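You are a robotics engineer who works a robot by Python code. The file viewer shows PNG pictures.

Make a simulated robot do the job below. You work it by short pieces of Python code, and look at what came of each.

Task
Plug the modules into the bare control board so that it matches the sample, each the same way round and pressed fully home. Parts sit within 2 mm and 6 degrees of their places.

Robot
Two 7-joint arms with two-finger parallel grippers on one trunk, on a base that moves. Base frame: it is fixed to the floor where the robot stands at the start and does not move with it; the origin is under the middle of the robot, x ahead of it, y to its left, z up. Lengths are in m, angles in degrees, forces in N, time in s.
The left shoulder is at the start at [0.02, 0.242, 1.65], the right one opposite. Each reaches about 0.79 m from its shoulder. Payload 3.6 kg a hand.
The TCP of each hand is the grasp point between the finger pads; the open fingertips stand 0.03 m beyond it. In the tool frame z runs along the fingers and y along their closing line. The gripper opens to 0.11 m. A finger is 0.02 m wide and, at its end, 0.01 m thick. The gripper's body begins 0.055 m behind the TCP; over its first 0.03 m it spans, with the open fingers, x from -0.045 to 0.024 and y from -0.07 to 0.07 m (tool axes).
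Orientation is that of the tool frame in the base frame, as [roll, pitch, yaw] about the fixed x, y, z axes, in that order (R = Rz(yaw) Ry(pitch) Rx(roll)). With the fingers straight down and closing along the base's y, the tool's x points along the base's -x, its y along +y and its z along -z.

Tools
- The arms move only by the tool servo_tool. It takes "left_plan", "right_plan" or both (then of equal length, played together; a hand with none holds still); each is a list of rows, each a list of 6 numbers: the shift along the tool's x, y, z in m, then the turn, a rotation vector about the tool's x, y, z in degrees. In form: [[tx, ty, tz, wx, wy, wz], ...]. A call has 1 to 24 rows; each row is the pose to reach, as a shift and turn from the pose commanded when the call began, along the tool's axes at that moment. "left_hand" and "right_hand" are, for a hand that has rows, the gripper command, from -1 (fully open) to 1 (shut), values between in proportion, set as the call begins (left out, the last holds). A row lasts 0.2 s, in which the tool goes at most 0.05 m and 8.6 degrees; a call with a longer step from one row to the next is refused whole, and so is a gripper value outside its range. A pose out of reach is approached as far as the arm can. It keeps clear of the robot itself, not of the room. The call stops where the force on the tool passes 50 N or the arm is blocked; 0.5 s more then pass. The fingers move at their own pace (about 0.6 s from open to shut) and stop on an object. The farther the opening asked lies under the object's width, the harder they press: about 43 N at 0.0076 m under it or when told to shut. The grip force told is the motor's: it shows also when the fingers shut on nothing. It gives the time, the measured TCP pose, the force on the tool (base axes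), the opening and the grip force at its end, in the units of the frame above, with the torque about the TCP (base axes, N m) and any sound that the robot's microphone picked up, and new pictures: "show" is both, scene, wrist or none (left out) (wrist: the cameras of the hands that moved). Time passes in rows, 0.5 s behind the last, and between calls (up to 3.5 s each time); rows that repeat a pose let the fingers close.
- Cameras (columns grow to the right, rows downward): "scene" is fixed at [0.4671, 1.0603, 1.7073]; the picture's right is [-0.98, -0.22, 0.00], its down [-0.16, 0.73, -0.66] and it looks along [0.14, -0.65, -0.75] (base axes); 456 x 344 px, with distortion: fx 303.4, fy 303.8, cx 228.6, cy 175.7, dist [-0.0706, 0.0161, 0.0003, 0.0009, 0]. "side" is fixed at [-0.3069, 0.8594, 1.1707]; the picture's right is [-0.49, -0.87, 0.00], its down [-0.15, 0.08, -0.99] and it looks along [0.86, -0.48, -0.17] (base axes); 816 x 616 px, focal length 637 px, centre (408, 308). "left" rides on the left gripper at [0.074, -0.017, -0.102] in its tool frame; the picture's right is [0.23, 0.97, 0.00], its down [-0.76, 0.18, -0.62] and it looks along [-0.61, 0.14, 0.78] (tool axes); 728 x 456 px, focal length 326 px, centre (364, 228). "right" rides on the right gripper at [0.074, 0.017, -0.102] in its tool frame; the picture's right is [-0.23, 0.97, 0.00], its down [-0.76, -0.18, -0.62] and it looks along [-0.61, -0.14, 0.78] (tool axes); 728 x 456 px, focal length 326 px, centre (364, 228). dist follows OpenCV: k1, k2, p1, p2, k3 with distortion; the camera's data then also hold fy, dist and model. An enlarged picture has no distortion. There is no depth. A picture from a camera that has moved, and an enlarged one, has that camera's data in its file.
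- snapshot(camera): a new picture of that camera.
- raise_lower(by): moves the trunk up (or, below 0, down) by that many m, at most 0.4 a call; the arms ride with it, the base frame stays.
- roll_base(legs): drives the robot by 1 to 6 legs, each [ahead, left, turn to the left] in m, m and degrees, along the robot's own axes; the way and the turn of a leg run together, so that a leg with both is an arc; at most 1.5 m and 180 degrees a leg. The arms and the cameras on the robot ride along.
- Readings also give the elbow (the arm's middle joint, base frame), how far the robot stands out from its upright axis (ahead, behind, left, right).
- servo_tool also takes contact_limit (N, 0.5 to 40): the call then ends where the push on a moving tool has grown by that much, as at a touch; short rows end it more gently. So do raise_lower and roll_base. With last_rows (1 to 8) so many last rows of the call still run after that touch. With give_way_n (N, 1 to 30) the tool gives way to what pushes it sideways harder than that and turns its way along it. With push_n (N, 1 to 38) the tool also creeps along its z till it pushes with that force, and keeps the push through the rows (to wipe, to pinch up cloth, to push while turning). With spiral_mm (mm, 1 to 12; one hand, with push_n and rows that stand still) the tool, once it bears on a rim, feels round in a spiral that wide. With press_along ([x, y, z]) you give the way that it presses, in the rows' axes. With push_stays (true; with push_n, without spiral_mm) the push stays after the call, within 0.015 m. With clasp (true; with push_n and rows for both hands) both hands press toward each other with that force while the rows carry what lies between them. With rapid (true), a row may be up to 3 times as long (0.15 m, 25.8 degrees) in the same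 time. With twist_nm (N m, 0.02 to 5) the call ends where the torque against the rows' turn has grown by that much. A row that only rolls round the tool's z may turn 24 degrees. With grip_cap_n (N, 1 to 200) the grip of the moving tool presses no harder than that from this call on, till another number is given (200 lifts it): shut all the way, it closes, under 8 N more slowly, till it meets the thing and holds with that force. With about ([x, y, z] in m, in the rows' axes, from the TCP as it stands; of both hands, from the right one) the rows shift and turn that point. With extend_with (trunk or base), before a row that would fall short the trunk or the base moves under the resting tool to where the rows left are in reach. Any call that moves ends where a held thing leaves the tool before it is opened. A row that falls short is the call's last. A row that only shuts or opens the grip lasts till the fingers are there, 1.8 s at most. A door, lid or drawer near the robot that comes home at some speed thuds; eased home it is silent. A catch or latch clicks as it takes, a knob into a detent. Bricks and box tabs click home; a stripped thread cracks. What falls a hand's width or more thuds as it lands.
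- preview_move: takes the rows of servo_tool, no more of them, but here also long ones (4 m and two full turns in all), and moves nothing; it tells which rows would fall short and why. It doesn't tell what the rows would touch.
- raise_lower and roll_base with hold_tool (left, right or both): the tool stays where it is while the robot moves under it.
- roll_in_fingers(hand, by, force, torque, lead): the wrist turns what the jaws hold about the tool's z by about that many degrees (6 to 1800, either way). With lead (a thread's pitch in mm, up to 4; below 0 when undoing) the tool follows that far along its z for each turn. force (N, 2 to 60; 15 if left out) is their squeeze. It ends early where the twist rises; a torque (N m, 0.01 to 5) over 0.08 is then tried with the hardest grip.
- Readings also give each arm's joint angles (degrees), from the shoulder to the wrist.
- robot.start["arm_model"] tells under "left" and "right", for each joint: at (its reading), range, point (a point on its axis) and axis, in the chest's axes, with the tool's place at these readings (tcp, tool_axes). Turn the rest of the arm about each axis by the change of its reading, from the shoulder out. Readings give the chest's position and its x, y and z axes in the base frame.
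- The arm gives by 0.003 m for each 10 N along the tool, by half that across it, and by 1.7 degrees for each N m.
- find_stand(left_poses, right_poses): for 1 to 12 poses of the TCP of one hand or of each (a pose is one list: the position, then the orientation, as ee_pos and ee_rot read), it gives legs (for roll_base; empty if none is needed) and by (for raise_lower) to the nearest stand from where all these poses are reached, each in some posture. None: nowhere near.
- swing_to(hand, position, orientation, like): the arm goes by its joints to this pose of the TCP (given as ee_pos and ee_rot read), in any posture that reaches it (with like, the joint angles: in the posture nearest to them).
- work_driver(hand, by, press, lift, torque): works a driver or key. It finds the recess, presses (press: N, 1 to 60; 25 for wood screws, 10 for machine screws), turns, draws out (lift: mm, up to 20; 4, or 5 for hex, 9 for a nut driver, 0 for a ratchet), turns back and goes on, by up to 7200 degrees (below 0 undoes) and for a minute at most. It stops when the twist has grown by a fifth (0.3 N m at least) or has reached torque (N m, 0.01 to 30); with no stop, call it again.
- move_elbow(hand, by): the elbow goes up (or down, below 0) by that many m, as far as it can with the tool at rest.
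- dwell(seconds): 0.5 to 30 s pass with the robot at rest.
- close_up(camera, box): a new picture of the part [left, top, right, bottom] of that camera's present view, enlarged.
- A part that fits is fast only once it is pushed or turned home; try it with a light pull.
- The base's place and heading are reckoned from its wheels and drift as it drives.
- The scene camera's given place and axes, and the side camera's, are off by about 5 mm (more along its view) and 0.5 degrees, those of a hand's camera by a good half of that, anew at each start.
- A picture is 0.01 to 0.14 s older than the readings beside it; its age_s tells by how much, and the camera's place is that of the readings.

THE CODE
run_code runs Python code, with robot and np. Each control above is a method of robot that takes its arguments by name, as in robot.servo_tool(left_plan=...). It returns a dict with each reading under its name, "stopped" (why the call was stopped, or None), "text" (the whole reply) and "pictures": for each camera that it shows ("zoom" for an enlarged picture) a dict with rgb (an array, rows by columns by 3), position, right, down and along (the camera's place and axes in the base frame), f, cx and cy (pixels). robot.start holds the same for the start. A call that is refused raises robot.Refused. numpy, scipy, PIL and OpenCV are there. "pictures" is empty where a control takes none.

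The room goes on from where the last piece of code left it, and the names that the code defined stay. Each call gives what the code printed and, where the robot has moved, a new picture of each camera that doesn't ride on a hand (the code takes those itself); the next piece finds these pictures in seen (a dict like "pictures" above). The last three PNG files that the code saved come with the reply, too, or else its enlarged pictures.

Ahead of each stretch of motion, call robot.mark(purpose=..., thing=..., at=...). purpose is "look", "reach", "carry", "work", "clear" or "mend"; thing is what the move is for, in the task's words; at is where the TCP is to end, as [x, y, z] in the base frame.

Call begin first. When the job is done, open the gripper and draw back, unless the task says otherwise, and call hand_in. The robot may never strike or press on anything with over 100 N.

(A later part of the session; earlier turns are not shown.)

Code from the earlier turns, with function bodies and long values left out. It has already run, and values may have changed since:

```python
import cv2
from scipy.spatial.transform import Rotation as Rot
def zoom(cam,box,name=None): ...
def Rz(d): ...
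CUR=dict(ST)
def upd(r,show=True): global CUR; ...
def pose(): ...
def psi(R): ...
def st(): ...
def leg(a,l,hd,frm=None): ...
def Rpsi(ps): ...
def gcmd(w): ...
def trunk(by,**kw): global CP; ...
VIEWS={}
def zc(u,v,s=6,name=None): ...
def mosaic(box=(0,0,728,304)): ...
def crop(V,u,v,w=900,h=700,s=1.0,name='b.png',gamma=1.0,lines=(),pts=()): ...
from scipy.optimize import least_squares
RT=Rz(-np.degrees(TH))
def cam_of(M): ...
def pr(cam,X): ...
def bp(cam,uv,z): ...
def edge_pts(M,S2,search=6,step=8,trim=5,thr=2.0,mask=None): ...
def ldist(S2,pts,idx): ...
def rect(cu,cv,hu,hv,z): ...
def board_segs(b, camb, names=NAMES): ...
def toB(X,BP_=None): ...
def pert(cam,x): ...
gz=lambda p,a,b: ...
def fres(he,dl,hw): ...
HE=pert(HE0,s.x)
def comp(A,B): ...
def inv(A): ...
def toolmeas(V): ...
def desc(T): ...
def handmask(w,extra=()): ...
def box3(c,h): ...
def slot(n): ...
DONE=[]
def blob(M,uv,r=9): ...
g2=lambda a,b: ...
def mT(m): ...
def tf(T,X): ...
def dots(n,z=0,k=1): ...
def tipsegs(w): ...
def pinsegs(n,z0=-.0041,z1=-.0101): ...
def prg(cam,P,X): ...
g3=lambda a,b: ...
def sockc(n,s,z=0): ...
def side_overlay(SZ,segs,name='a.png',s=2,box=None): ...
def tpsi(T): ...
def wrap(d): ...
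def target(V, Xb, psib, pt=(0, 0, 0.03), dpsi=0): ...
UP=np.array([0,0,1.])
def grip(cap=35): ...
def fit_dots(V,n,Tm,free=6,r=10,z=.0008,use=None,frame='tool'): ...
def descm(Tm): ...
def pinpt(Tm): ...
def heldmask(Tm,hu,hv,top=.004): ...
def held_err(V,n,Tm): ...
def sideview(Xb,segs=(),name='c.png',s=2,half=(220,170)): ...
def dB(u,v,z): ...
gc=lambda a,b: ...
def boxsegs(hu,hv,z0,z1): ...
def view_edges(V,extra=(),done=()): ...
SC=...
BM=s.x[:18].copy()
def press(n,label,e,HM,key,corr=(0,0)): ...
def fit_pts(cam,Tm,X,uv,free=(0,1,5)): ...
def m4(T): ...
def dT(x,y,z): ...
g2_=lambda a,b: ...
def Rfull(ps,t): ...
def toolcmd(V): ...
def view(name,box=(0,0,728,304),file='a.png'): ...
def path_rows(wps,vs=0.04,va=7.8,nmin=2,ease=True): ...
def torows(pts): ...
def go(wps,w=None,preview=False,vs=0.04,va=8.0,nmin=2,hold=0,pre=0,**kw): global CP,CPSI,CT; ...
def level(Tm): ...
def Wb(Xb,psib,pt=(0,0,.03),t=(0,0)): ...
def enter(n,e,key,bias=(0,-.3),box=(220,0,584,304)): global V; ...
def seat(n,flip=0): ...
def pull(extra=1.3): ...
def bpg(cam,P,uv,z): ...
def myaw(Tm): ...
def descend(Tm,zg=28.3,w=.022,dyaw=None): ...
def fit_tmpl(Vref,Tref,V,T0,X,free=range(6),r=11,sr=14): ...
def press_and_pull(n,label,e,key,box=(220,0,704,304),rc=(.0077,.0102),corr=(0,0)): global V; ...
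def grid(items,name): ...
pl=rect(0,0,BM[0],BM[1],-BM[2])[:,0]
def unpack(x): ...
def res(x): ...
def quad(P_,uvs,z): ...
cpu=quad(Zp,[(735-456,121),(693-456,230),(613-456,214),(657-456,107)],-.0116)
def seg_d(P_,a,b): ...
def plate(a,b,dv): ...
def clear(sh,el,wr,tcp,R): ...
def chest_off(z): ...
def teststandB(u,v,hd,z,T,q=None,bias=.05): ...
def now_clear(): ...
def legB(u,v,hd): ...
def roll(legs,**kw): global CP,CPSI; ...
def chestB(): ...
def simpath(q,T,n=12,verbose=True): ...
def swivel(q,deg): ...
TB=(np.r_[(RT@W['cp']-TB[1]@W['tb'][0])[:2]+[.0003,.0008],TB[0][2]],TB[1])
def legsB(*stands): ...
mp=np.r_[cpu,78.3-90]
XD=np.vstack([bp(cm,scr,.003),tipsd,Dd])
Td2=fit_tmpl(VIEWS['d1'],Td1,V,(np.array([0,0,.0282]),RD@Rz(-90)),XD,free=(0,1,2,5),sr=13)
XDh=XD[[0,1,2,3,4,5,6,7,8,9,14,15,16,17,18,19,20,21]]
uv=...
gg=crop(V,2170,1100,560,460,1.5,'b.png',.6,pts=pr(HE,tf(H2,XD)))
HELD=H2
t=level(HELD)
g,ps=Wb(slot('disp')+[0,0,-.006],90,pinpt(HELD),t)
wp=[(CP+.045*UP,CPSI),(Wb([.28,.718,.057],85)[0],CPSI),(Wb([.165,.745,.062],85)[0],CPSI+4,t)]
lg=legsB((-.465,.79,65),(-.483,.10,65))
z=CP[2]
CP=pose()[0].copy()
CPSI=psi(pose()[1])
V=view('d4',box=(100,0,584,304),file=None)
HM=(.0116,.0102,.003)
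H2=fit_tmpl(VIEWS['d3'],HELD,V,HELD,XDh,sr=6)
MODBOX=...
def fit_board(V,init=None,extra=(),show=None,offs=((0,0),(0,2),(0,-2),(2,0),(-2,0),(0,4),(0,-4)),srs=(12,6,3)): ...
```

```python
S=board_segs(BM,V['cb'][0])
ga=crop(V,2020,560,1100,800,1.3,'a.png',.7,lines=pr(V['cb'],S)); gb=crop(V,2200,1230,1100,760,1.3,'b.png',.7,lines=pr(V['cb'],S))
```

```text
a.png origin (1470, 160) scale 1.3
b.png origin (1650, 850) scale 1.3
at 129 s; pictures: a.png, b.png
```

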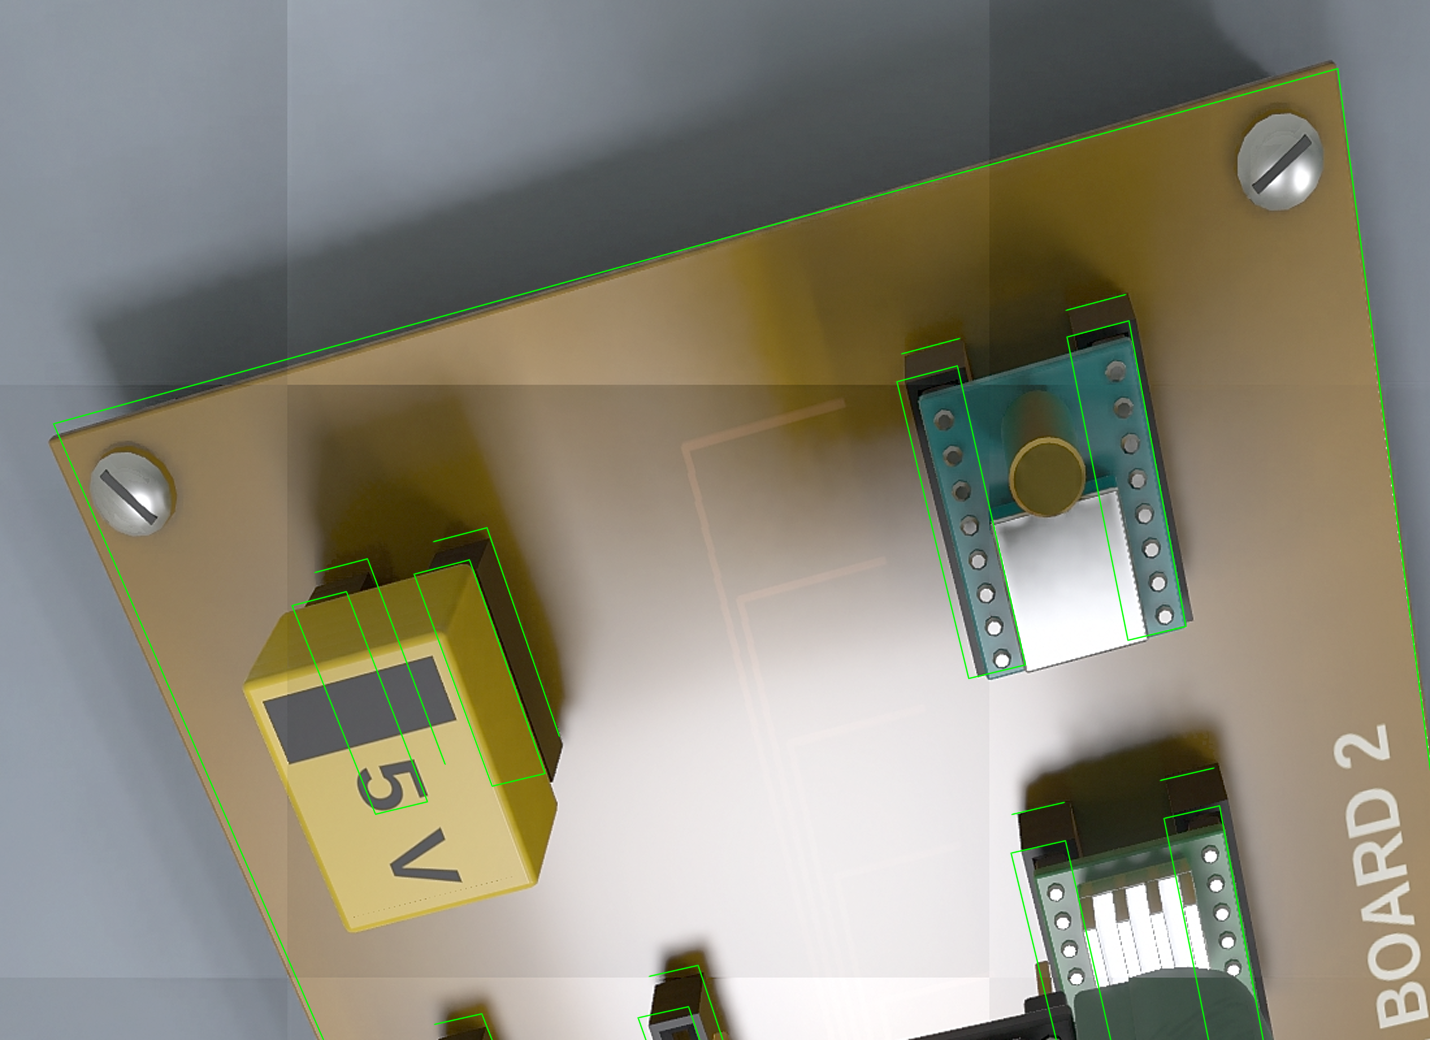

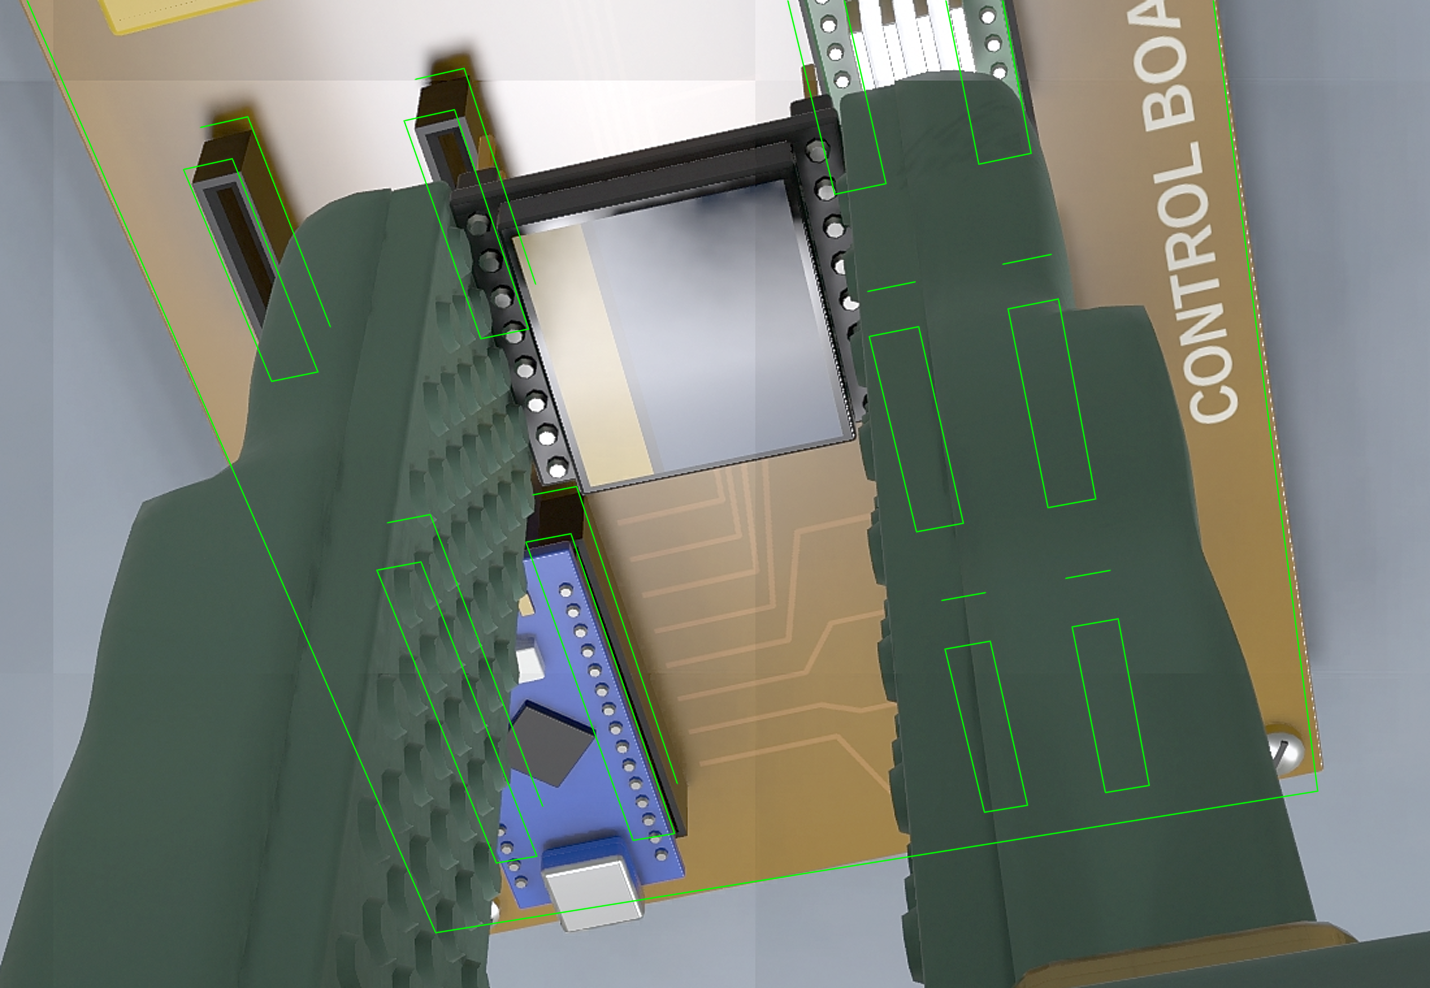

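```python
Tb=fit_pts(V['cb'],(np.zeros(3),np.eye(3)),pl[[0,3,1]],np.array([ga(1337,64),ga(50,442),gb(1324,768)])); print(m4(Tb))
fit_board(V,init=comp(inv(Tb),V['cb']),extra=heldmask(HELD,*HM),offs=[(0,0)],srs=(5,3))
assert V['inl']>.8
Rb=Rz(V['cpsi']-tpsi(V['tb'])); TB=(np.r_[(RT@V['cp']-Rb@V['tb'][0])[:2],TB[0][2]],Rb); print(m4(TB))
g,ps=Wb(slot('disp')+[0,0,.0035],90,pinpt(HELD),t)
go([(g+.035*UP,ps),(g,ps)],vs=.025)
V=view('d5',box=(220,0,584,304),file=None)
fit_board(V,extra=heldmask(HELD,*HM),show='a.png'); e=held_err(V,'disp',HELD)*1e3
crop(V,2170,1050,560,520,1.6,'b.png',.6,pts=pr(HE,tf(HELD,XD)))
SZ=sideview(slot('disp')+[0,0,.005],np.concatenate([tf(comp(V['tb'],HELD),pinsegs('disp')[[0,7,15]]),board_segs(BM,SC[0],['disp'])[4:]]),s=4,half=(130,110))
```

```text
rms px 6.62 [-0.0006  0.0001  0.      0.7498]
board fit n 239 med 0.34 inl 0.62 tool in board [-10.66 -37.6   93.31] psi 88.34 lean(top toward a,l) [-0.86  0.15] | cmd in board [-13.87 -39.19  92.  ]
Traceback (most recent call last):
  File "code81", line 4, in <module>
    assert V['inl']>.8
           ^^^^^^^^^^^
AssertionError
at 129 s; pictures: none, as the robot has not moved
```

```python
Xk=np.array([pl[0],pl[3],pl[1],sockc('disp',1)[3],sockc('disp',1)[0],sockc('disp',-1)[3],sockc('disp',-1)[0],sockc('teal',-1,-.008)[0],sockc('yellow',-1,-.008)[0],sockc('blue',-1)[1],sockc('teal',-1)[1],sockc('yellow',-1,-.008)[1]])
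uv=np.array([ga(1337,64),ga(50,442),gb(1324,768),gb(193,183),gb(242,170),gb(415,130),gb(463,119),ga(1133,294),ga(487,541),gb(682,836),ga(1193,620),ga(563,745)])
Tb=fit_pts(V['cb'],(np.zeros(3),np.eye(3)),Xk,uv,range(6)); c1=comp(inv(Tb),V['cb']); print(desc(comp(c1,inv(HE)))); print(np.round(pr(c1,Xk)-uv,1))
print(V['m']['age_s'],V['full']['age_s'],[zoom('right',[300,130,421,206])['age_s'] for i in range(3)])
```

```text
rms px 1.61 [ -7.08 -38.65  92.87] psi 88.54 lean(top toward a,l) [ 0.98 -0.47]
[[ 0.6  1. ]
 [-1.1 -0.1]
 [-2.   1.4]
 [-1.2  0.8]
 [-0.9  1.4]
 [-0.6 -0.7]
 [ 1.4 -1.8]
 [-3.3 -0.8]
 [ 1.9 -2.4]
 [ 4.  -1. ]
 [ 1.3  1.6]
 [ 0.3  0.8]]
0.046 0.046 [0.046, 0.046, 0.046]
at 129 s; pictures: 985_zoom.png, 986_zoom.png, 987_zoom.png
```

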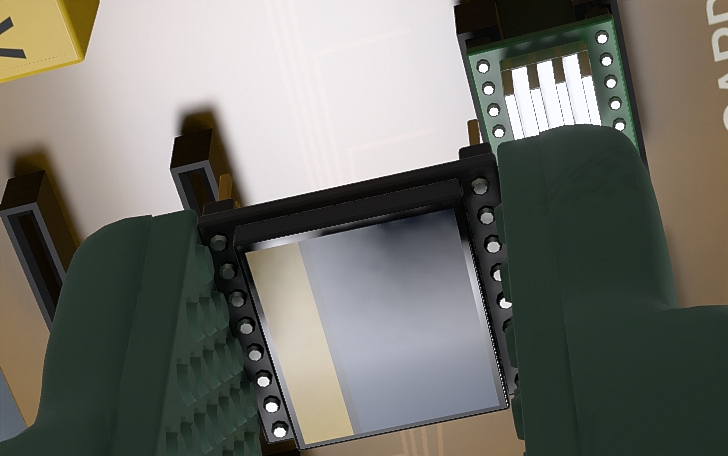

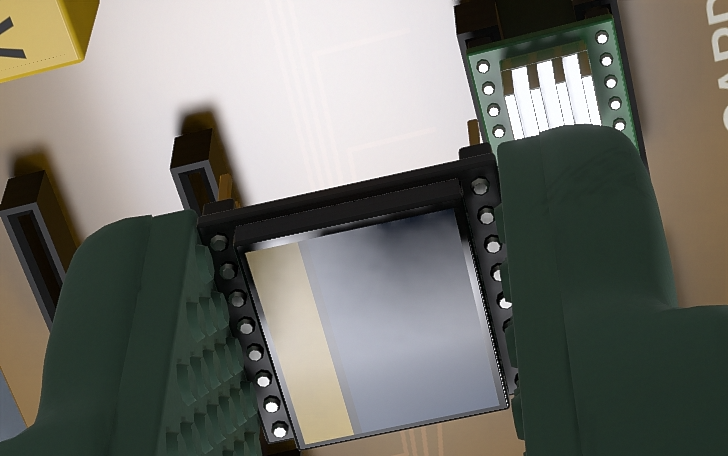

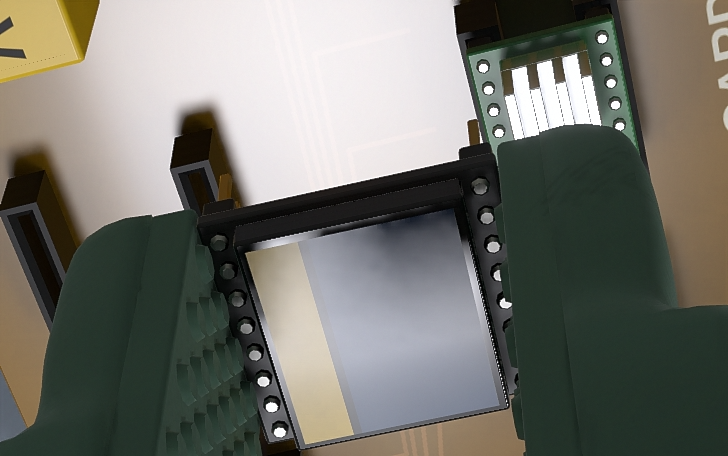

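```python
fit_board(V,init=c1,extra=heldmask(HELD,*HM),offs=[(0,0)],srs=(5,3))
assert V['inl']>.75
Rb=Rz(V['cpsi']-tpsi(V['tb'])); TB=(np.r_[(RT@V['cp']-Rb@V['tb'][0])[:2],TB[0][2]],Rb); print(m4(TB))
g,ps=Wb(slot('disp')+[0,0,.0035],90,pinpt(HELD),t)
go([(g+.035*UP,ps),(g,ps)],vs=.025)
V=view('d5',box=(220,0,584,304),file=None)
fit_board(V,extra=heldmask(HELD,*HM),show='a.png'); e=held_err(V,'disp',HELD)*1e3
crop(V,2170,1050,560,520,1.6,'b.png',.6,pts=pr(HE,tf(HELD,XD)))
SZ=sideview(slot('disp')+[0,0,.005],np.concatenate([tf(comp(V['tb'],HELD),pinsegs('disp')[[0,7,15]]),board_segs(BM,SC[0],['disp'])[4:]]),s=4,half=(130,110))
```

```text
board fit n 373 med 0.18 inl 0.92 tool in board [ -7.34 -38.36  92.97] psi 88.48 lean(top toward a,l) [ 0.87 -0.32] | cmd in board [-13.87 -39.19  92.  ]
[ 0.5407 -0.091   0.8417 -1.5755]
t 130.7 stop None | al [ 0.5686 -0.1078  0.8818] psi 88.40 rot [179.4, -0.2, -78.7] F [-1.0, -0.1, 0.0] w 0.0222 gf 34.9
   q [-30.8, 11.9, 46.1, 110.0, 68.5, -113.6, -23.8] elbow [ 0.3049 -0.224   1.081 ] base [0.0582, 0.0397, 76.5] chest [0.0724 0.0351 1.3496] L [0.0834 0.473  0.8704]
   EXTRA ["right joints allow a turn about the tool's z of: [140.0, -160.0]"]
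   cmd [ 0.5679 -0.1044  0.8823] 88.42 [-0.95 -0.2 ] meas-cmd mm [ 0.7 -3.3 -0.5]
board fit n 277 med 0.18 inl 0.82 tool in board [ 27.15 -13.4   41.05] psi 89.87 lean(top toward a,l) [ 0.65 -0.12] | cmd in board [ 27.54 -12.74  40.64]
a.png origin (1309, 0) scale 0.45
pin tips rel. slot mouth (mm) [-0.2  -0.72  3.92] yaw -0.00 tilt [-0.3   0.08]
b.png origin (1890, 790) scale 1.6
at 131 s; pictures: scene, side, a.png, b.png, c.png
```

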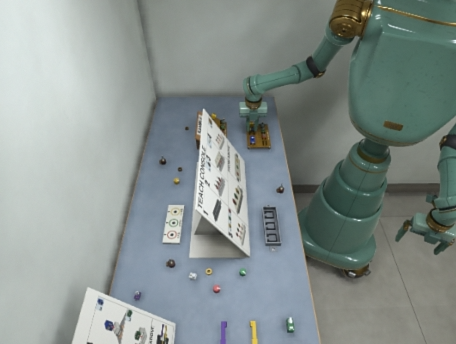

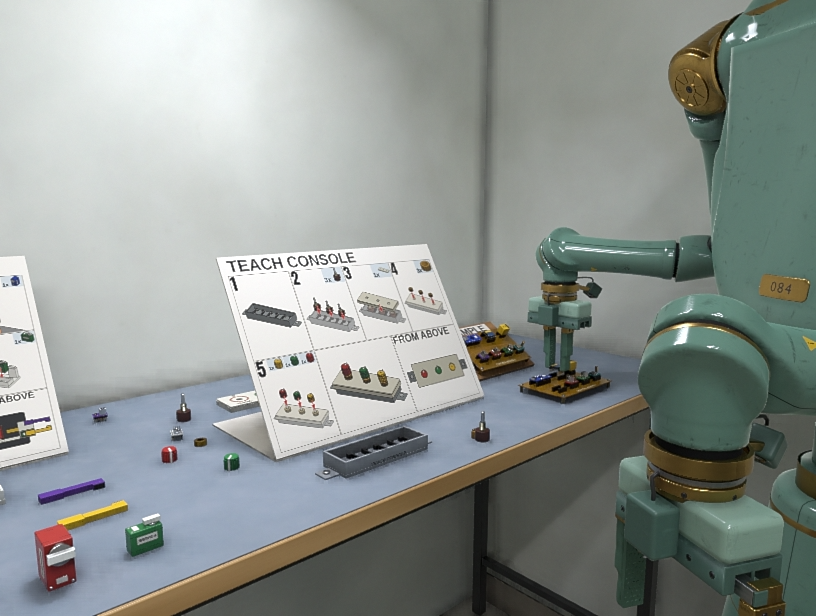

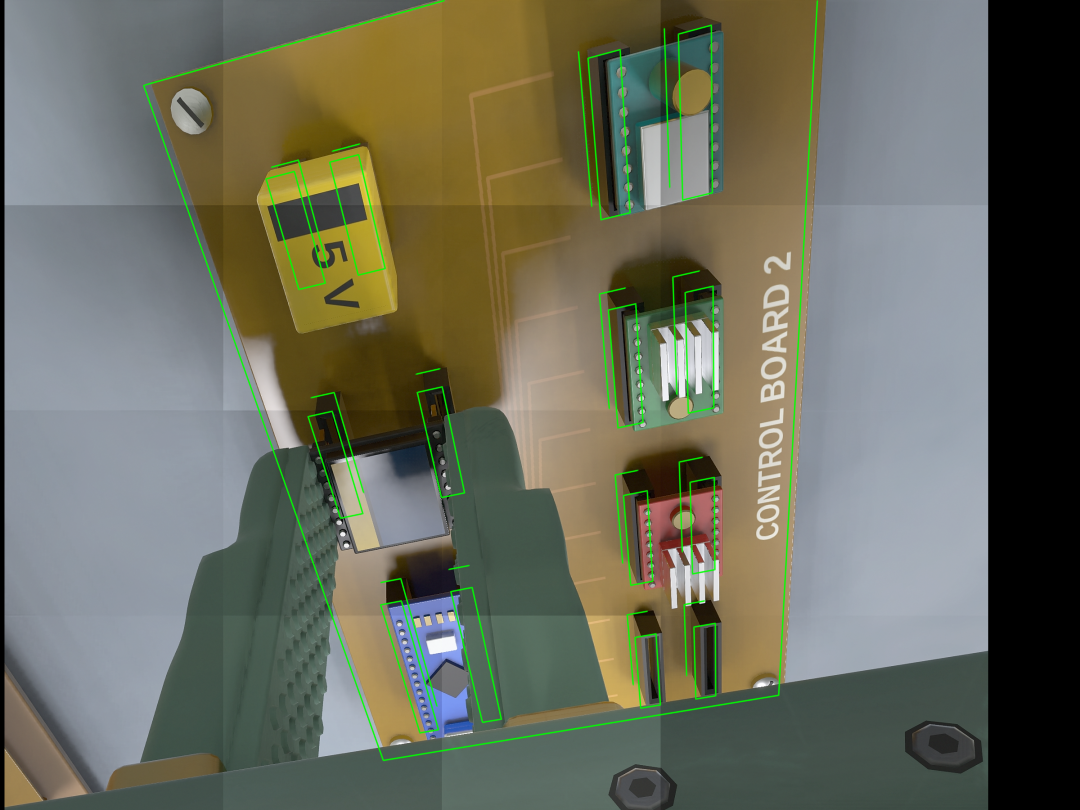

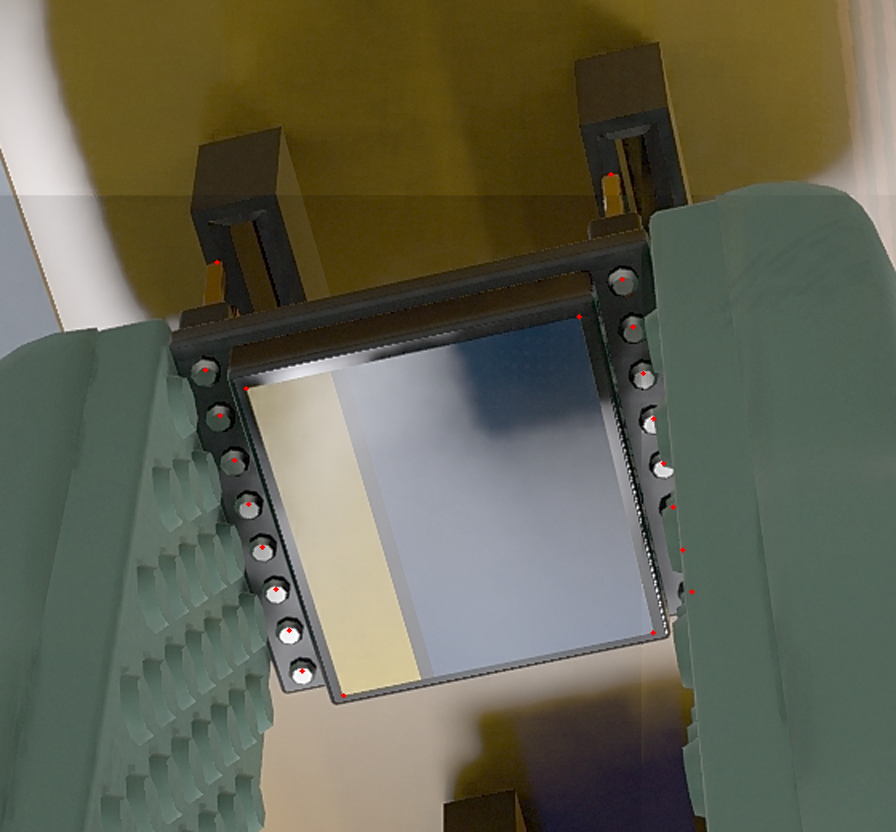

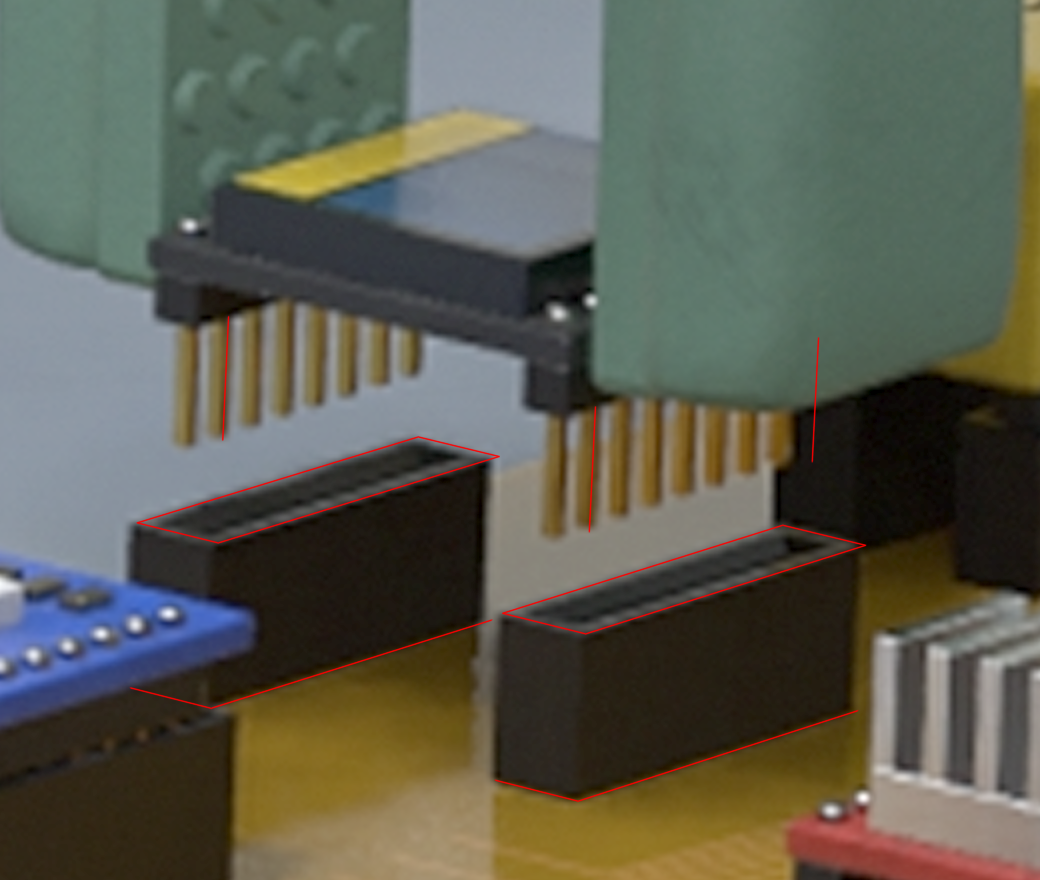

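```python
gb=lambda a,b:np.array([1890+(a+.5)/1.6-.5,790+(b+.5)/1.6-.5])
Xk=np.array([sockc('disp',s_,z_)[k] for s_ in(1,-1) for z_ in(0,-.008) for k in(3,0)])
uv=np.array([gb(*p) for p in [(190,212),(277,194),(198,146),(281,127),(581,126),(668,108),(576,61),(658,43)]])
c0=comp(inv(TB),comp(toolcmd(V),HE)); c0=(c0[0],Rot.from_rotvec([.4,.25,0],degrees=True).as_matrix()@c0[1])
Tb=fit_pts(c0,(np.zeros(3),np.eye(3)),Xk,uv,(0,1))
fit_board(V,init=comp(inv(Tb),c0),extra=heldmask(HELD,*HM),offs=[(0,0)],srs=(7,5,3),show='a.png'); e=held_err(V,'disp',HELD)*1e3
SZ=sideview(slot('disp')+[0,0,.005],np.concatenate([tf(comp(V['tb'],HELD),pinsegs('disp')[[0,7,15]]),board_segs(BM,SC[0],['disp'])[4:]]),s=3,half=(130,110))
```

```text
rms px 0.69 board fit n 553 med 0.20 inl 0.95 tool in board [ 28.49 -13.4   40.96] psi 89.88 lean(top toward a,l) [ 0.68 -0.16] | cmd in board [ 27.54 -12.74  40.64]
a.png origin (1325, 0) scale 0.45
pin tips rel. slot mouth (mm) [ 1.12 -0.69  3.82] yaw -0.00 tilt [-0.27  0.05]
at 131 s; pictures: a.png, c.png
```

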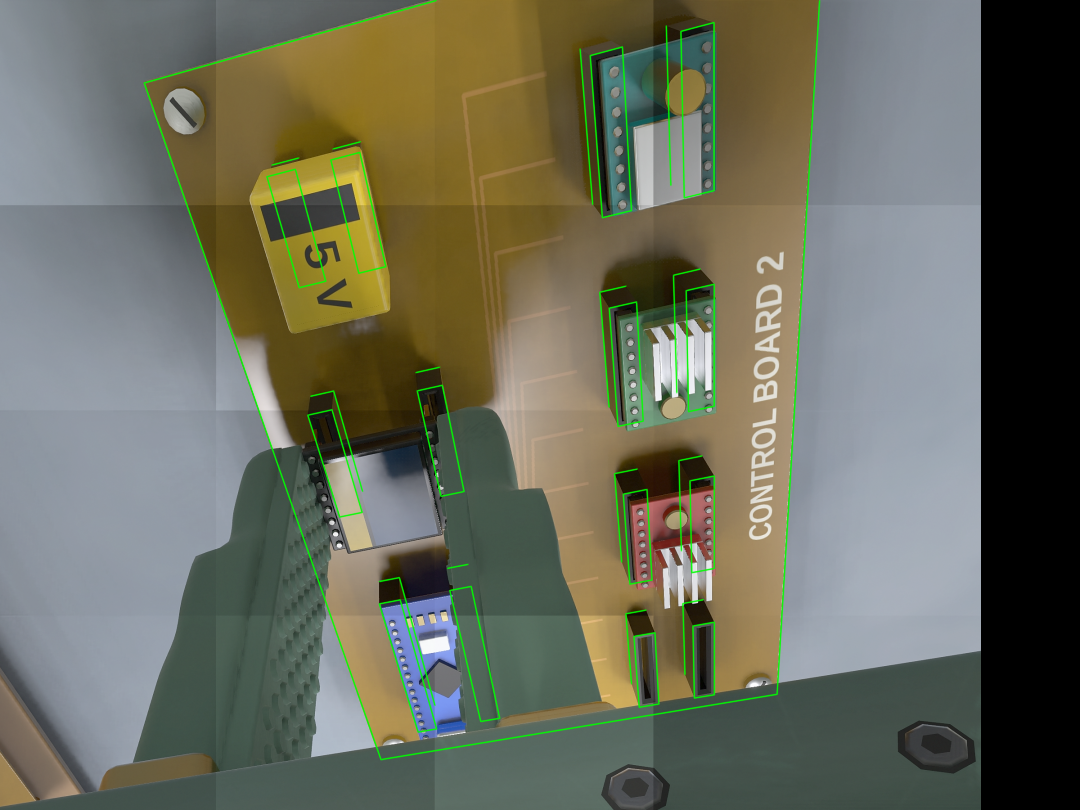

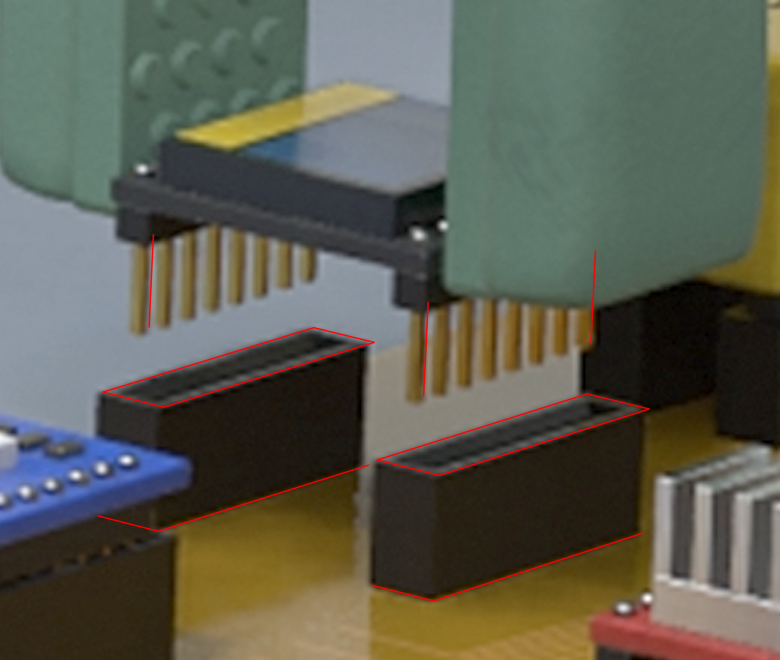

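```python
fit_board.__defaults__=(None,(),None,((0,0),(0,1),(0,-1),(1,0),(-1,0),(0,2),(0,-2)),(10,6,3))
e=enter('disp',e+[0,.35,-.25],'d6',bias=(0,-.1))
SZ=sideview(slot('disp')+[0,0,.005],tf(comp(V['tb'],HELD),pinsegs('disp')[[0,7,15]]),s=3,half=(130,110))
```

```text
t 131.7 stop None | al [ 0.5681 -0.1056  0.8777] psi 88.20 rot [179.6, -0.3, -78.9] F [2.2, -1.0, 5.4] w 0.0222 gf 33.8
   q [-30.6, 11.6, 45.6, 109.4, 67.2, -112.4, -24.4] elbow [ 0.3065 -0.2255  1.0861] base [0.0582, 0.0397, 76.4] chest [0.0719 0.035  1.3497] L [0.0833 0.4728 0.8705]
   EXTRA ["right joints allow a turn about the tool's z of: [130.0, -160.0]"]
   cmd [ 0.5668 -0.1042  0.8748] 88.42 [-0.95 -0.2 ] meas-cmd mm [ 1.3 -1.4  2.9]
board fit n 522 med 0.20 inl 0.95 tool in board [ 27.24 -12.16  36.49] psi 89.86 lean(top toward a,l) [ 0.52 -0.15] | cmd in board [ 26.42 -12.5   33.06]
[-0.01, -0.06, 0.0]
pin tips rel. slot mouth (mm) [-0.02  0.54 -0.65] yaw -0.02 tilt [-0.43  0.06]
at 132 s; pictures: scene, side, c.png
```

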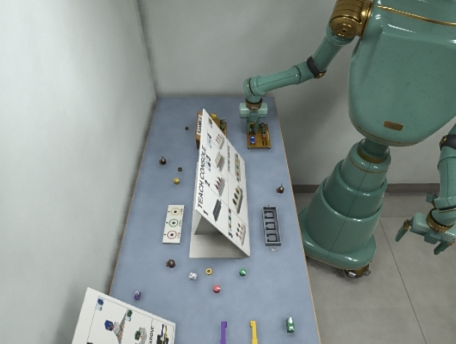

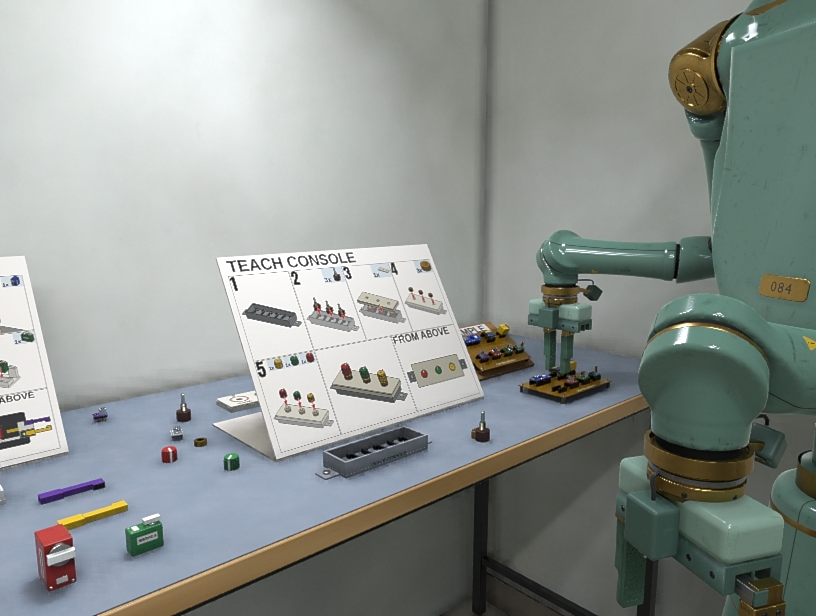

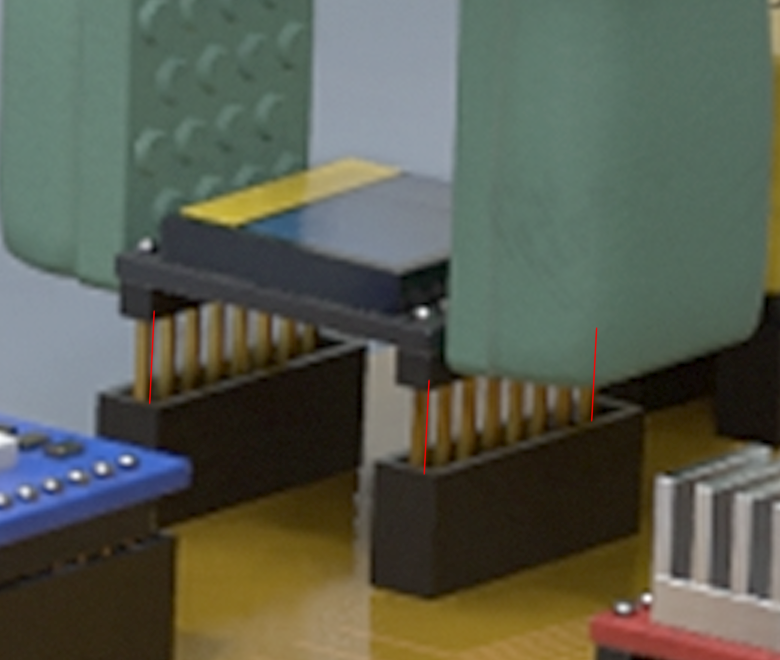

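```python
def press(n,label,e,HM,key,corr=(0,0)):
    g=CP+dB(corr[0],corr[1],-(6+e[2])-(23-CUR['right_contact_force'][2])*.36)
    robot.mark(purpose='work',thing=label,at=(g+.008*UP).tolist())
    r=go([(CP+dB(corr[0],corr[1],-.3),CPSI),(CP+dB(corr[0],corr[1],-1.5),CPSI),(g,CPSI)],vs=.002,contact_limit=28); print(CUR['right_torque'])
    return r
HELD=(HELD[0]+[-.0003,0,.0002],HELD[1])
press_and_pull('disp','display module',e,'d7',box=(220,0,584,304),rc=(.0115,.0102),corr=(.3,-1.0))
```

```text
t 133.6 stop None | al [ 0.5672 -0.106   0.8714] psi 88.40 rot [179.6, 0.0, -78.7] F [1.7, -1.4, 20.5] w 0.0224 gf 34.1
   q [-30.4, 11.6, 45.3, 108.0, 66.4, -110.6, -25.9] elbow [ 0.3059 -0.2222  1.0848] base [0.0582, 0.0396, 76.4] chest [0.0696 0.0359 1.3489] L [0.0821 0.4722 0.8704]
   EXTRA ["right joints allow a turn about the tool's z of: [120.0, -160.0]", 'heard: snap']
   cmd [ 0.567  -0.1052  0.8631] 88.42 [-0.95 -0.2 ] meas-cmd mm [ 0.1 -0.8  8.3]
[0.01, 0.01, -0.01]
board fit n 435 med 0.18 inl 0.91 tool in board [ 27.3  -13.05  30.65] psi 89.95 lean(top toward a,l) [ 0.52 -0.28] | cmd in board [ 26.72 -13.5   21.38]
pin tips rel. slot mouth (mm) [ 0.04  0.04 -6.69] yaw 0.07 tilt [-0.43 -0.07]
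t 134.7 stop None | al [ 0.5682 -0.1064  0.8719] psi 88.40 rot [179.1, -0.2, -78.7] F [-0.3, 0.8, -5.8] w 0.0224 gf 34.5
   q [-30.7, 11.9, 45.3, 108.3, 67.2, -111.4, -25.1] elbow [ 0.3083 -0.2256  1.083 ] base [0.0582, 0.0397, 76.5] chest [0.0724 0.0356 1.3496] L [0.0839 0.4707 0.8698]
   EXTRA ["right joints allow a turn about the tool's z of: [130.0, -160.0]"]
   cmd [ 0.567  -0.1052  0.874 ] 88.42 [-0.95 -0.2 ] meas-cmd mm [ 1.1 -1.3 -2.1]
board fit n 459 med 0.18 inl 0.91 tool in board [ 27.56 -13.02  31.21] psi 89.89 lean(top toward a,l) [ 0.97 -0.24] | cmd in board [ 26.72 -13.5   32.25]
pin tips rel. slot mouth (mm) [ 0.    0.04 -6.13] yaw 0.01 tilt [ 0.03 -0.04]
at 135 s; pictures: scene, side, b.png, c.png
```

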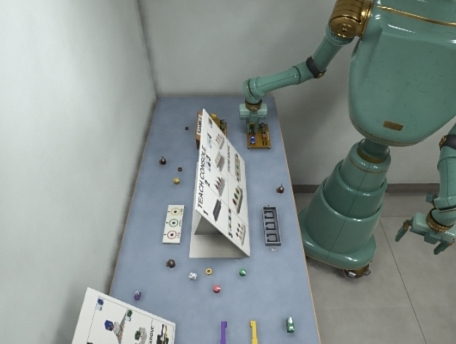

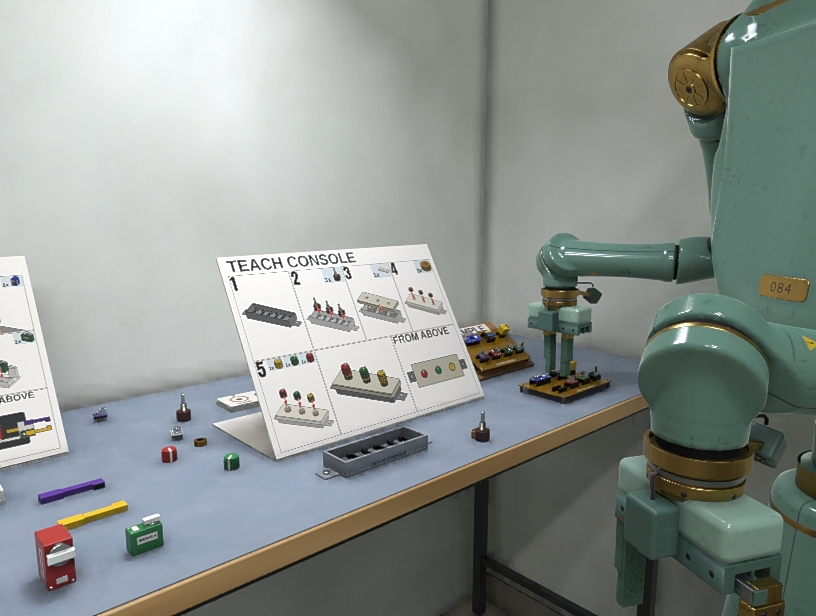

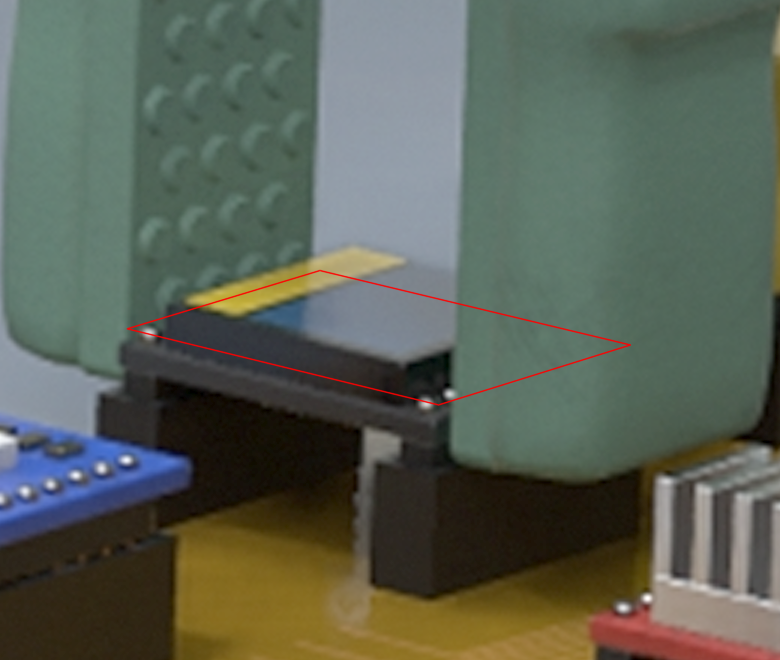

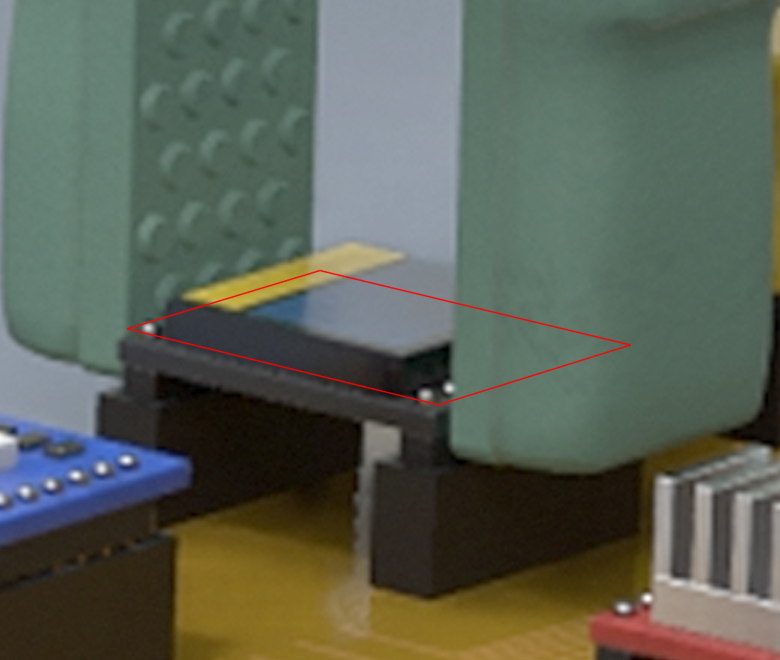

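```python
DONE.append('disp')
W=VIEWS['d5']; TB=(np.r_[(RT@np.array(W['cur']['right_ee_pos'])-TB[1]@W['tb'][0])[:2]*.5+TB[0][:2]*.5,TB[0][2]],TB[1]); print(m4(TB))
g,ps=Wb([-.018,-.04,.064],80)
robot.mark(purpose='clear',thing='display module',at=g.tolist())
go([(CP+.045*UP,CPSI),(g,ps,(0,0))],w=.033,pre=1,vs=.03); now_clear()
SZ=sideview(slot('disp')+[0,0,.005],tf(seat('disp'),rect(0,0,.0115,.0102,0)),s=3,half=(130,110))
gp,psp=Wb([cpu[0],cpu[1],-.0133],78.3)
robot.mark(purpose='reach',thing='purple driver module',at=gp.tolist())
lg=legsB((-.465,.79,65),(-.293,.875,65)); print(lg)
roll(lg)
z=CP[2]; CP=pose()[0].copy(); CP[2]=z; CPSI=psi(pose()[1])
V=view('p0',box=(0,0,364,304))
cb=comp(inv(TB),comp(toolcmd(V),HE)); c=pr(cb,mp[:3])
gb=crop(V,c[0],c[1],400,340,2.5,'b.png',.6,lines=pr(cb,tf(mT(mp),rect(0,0,.0077,.0102,0))))
```

```text
[ 0.5406 -0.0923  0.8417 -1.5755]
t 137.2 stop None | al [ 0.5216 -0.1337  0.9364] psi 78.60 rot [-179.5, -0.1, -88.5] F [0.2, 0.0, 0.4] w 0.0332 gf 0.1
   q [-40.0, 5.5, 52.1, 126.1, 76.7, -121.1, -9.3] elbow [ 0.256  -0.2496  1.1067] base [0.0582, 0.0397, 76.5] chest [0.071  0.0356 1.3483] L [0.0835 0.4706 0.8696]
   EXTRA ["right joints allow a turn about the tool's z of: [130.0, -170.0]"]
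   cmd [ 0.5215 -0.1318  0.9357] 78.42 [0. 0.] meas-cmd mm [ 0.1 -2.   0.7]
board frame: base [-0.4781  0.1049] 65.2 shoulder [-0.2449  0.0313  0.5057] elbow [-0.2801 -0.1651  0.265 ] tcp [-0.0178 -0.042   0.0947] {'fore': np.float64(0.251), 'upper': np.float64(0.474), 'body': np.float64(0.185), 'cam': np.float64(0.277), 'fing': np.float64(0.206), 'wall': np.float64(0.1)}
[[0.6268867507732414, 0.2767497854122537, -0.17553763072628215], [0.14972650291751563, -0.11996238712234437, 0.0]]
t 144.8 stop None | al [0.7335 0.6363 0.9372] psi 78.50 rot [-179.6, 0.0, -88.6] F [1.1, -0.6, 0.5] w 0.0332 gf 0.0
   q [-40.0, 5.6, 52.1, 126.0, 76.8, -121.2, -9.3] elbow [0.4692 0.5149 1.1071] base [0.0895, 0.8375, 76.3] chest [0.2832 0.8063 1.3503] L [0.2985 1.242  0.8716]
   cmd [0.7296 0.6373 0.9357] 78.22 meas-cmd mm [ 3.9 -1.   1.5] []
board frame: base [-0.2907  0.881 ] 65.0 shoulder [-0.0544  0.8067  0.5079] elbow [-0.0881  0.605   0.2654] tcp [0.1728 0.7336 0.0955] {'fore': np.float64(0.13), 'upper': np.float64(0.219), 'body': np.float64(0.117), 'cam': np.float64(0.048), 'fing': np.float64(0.109), 'wall': np.float64(0.87)}
b.png origin (177, 949) scale 2.5
at 145 s; pictures: scene, side, c.png, a.png, b.png
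```

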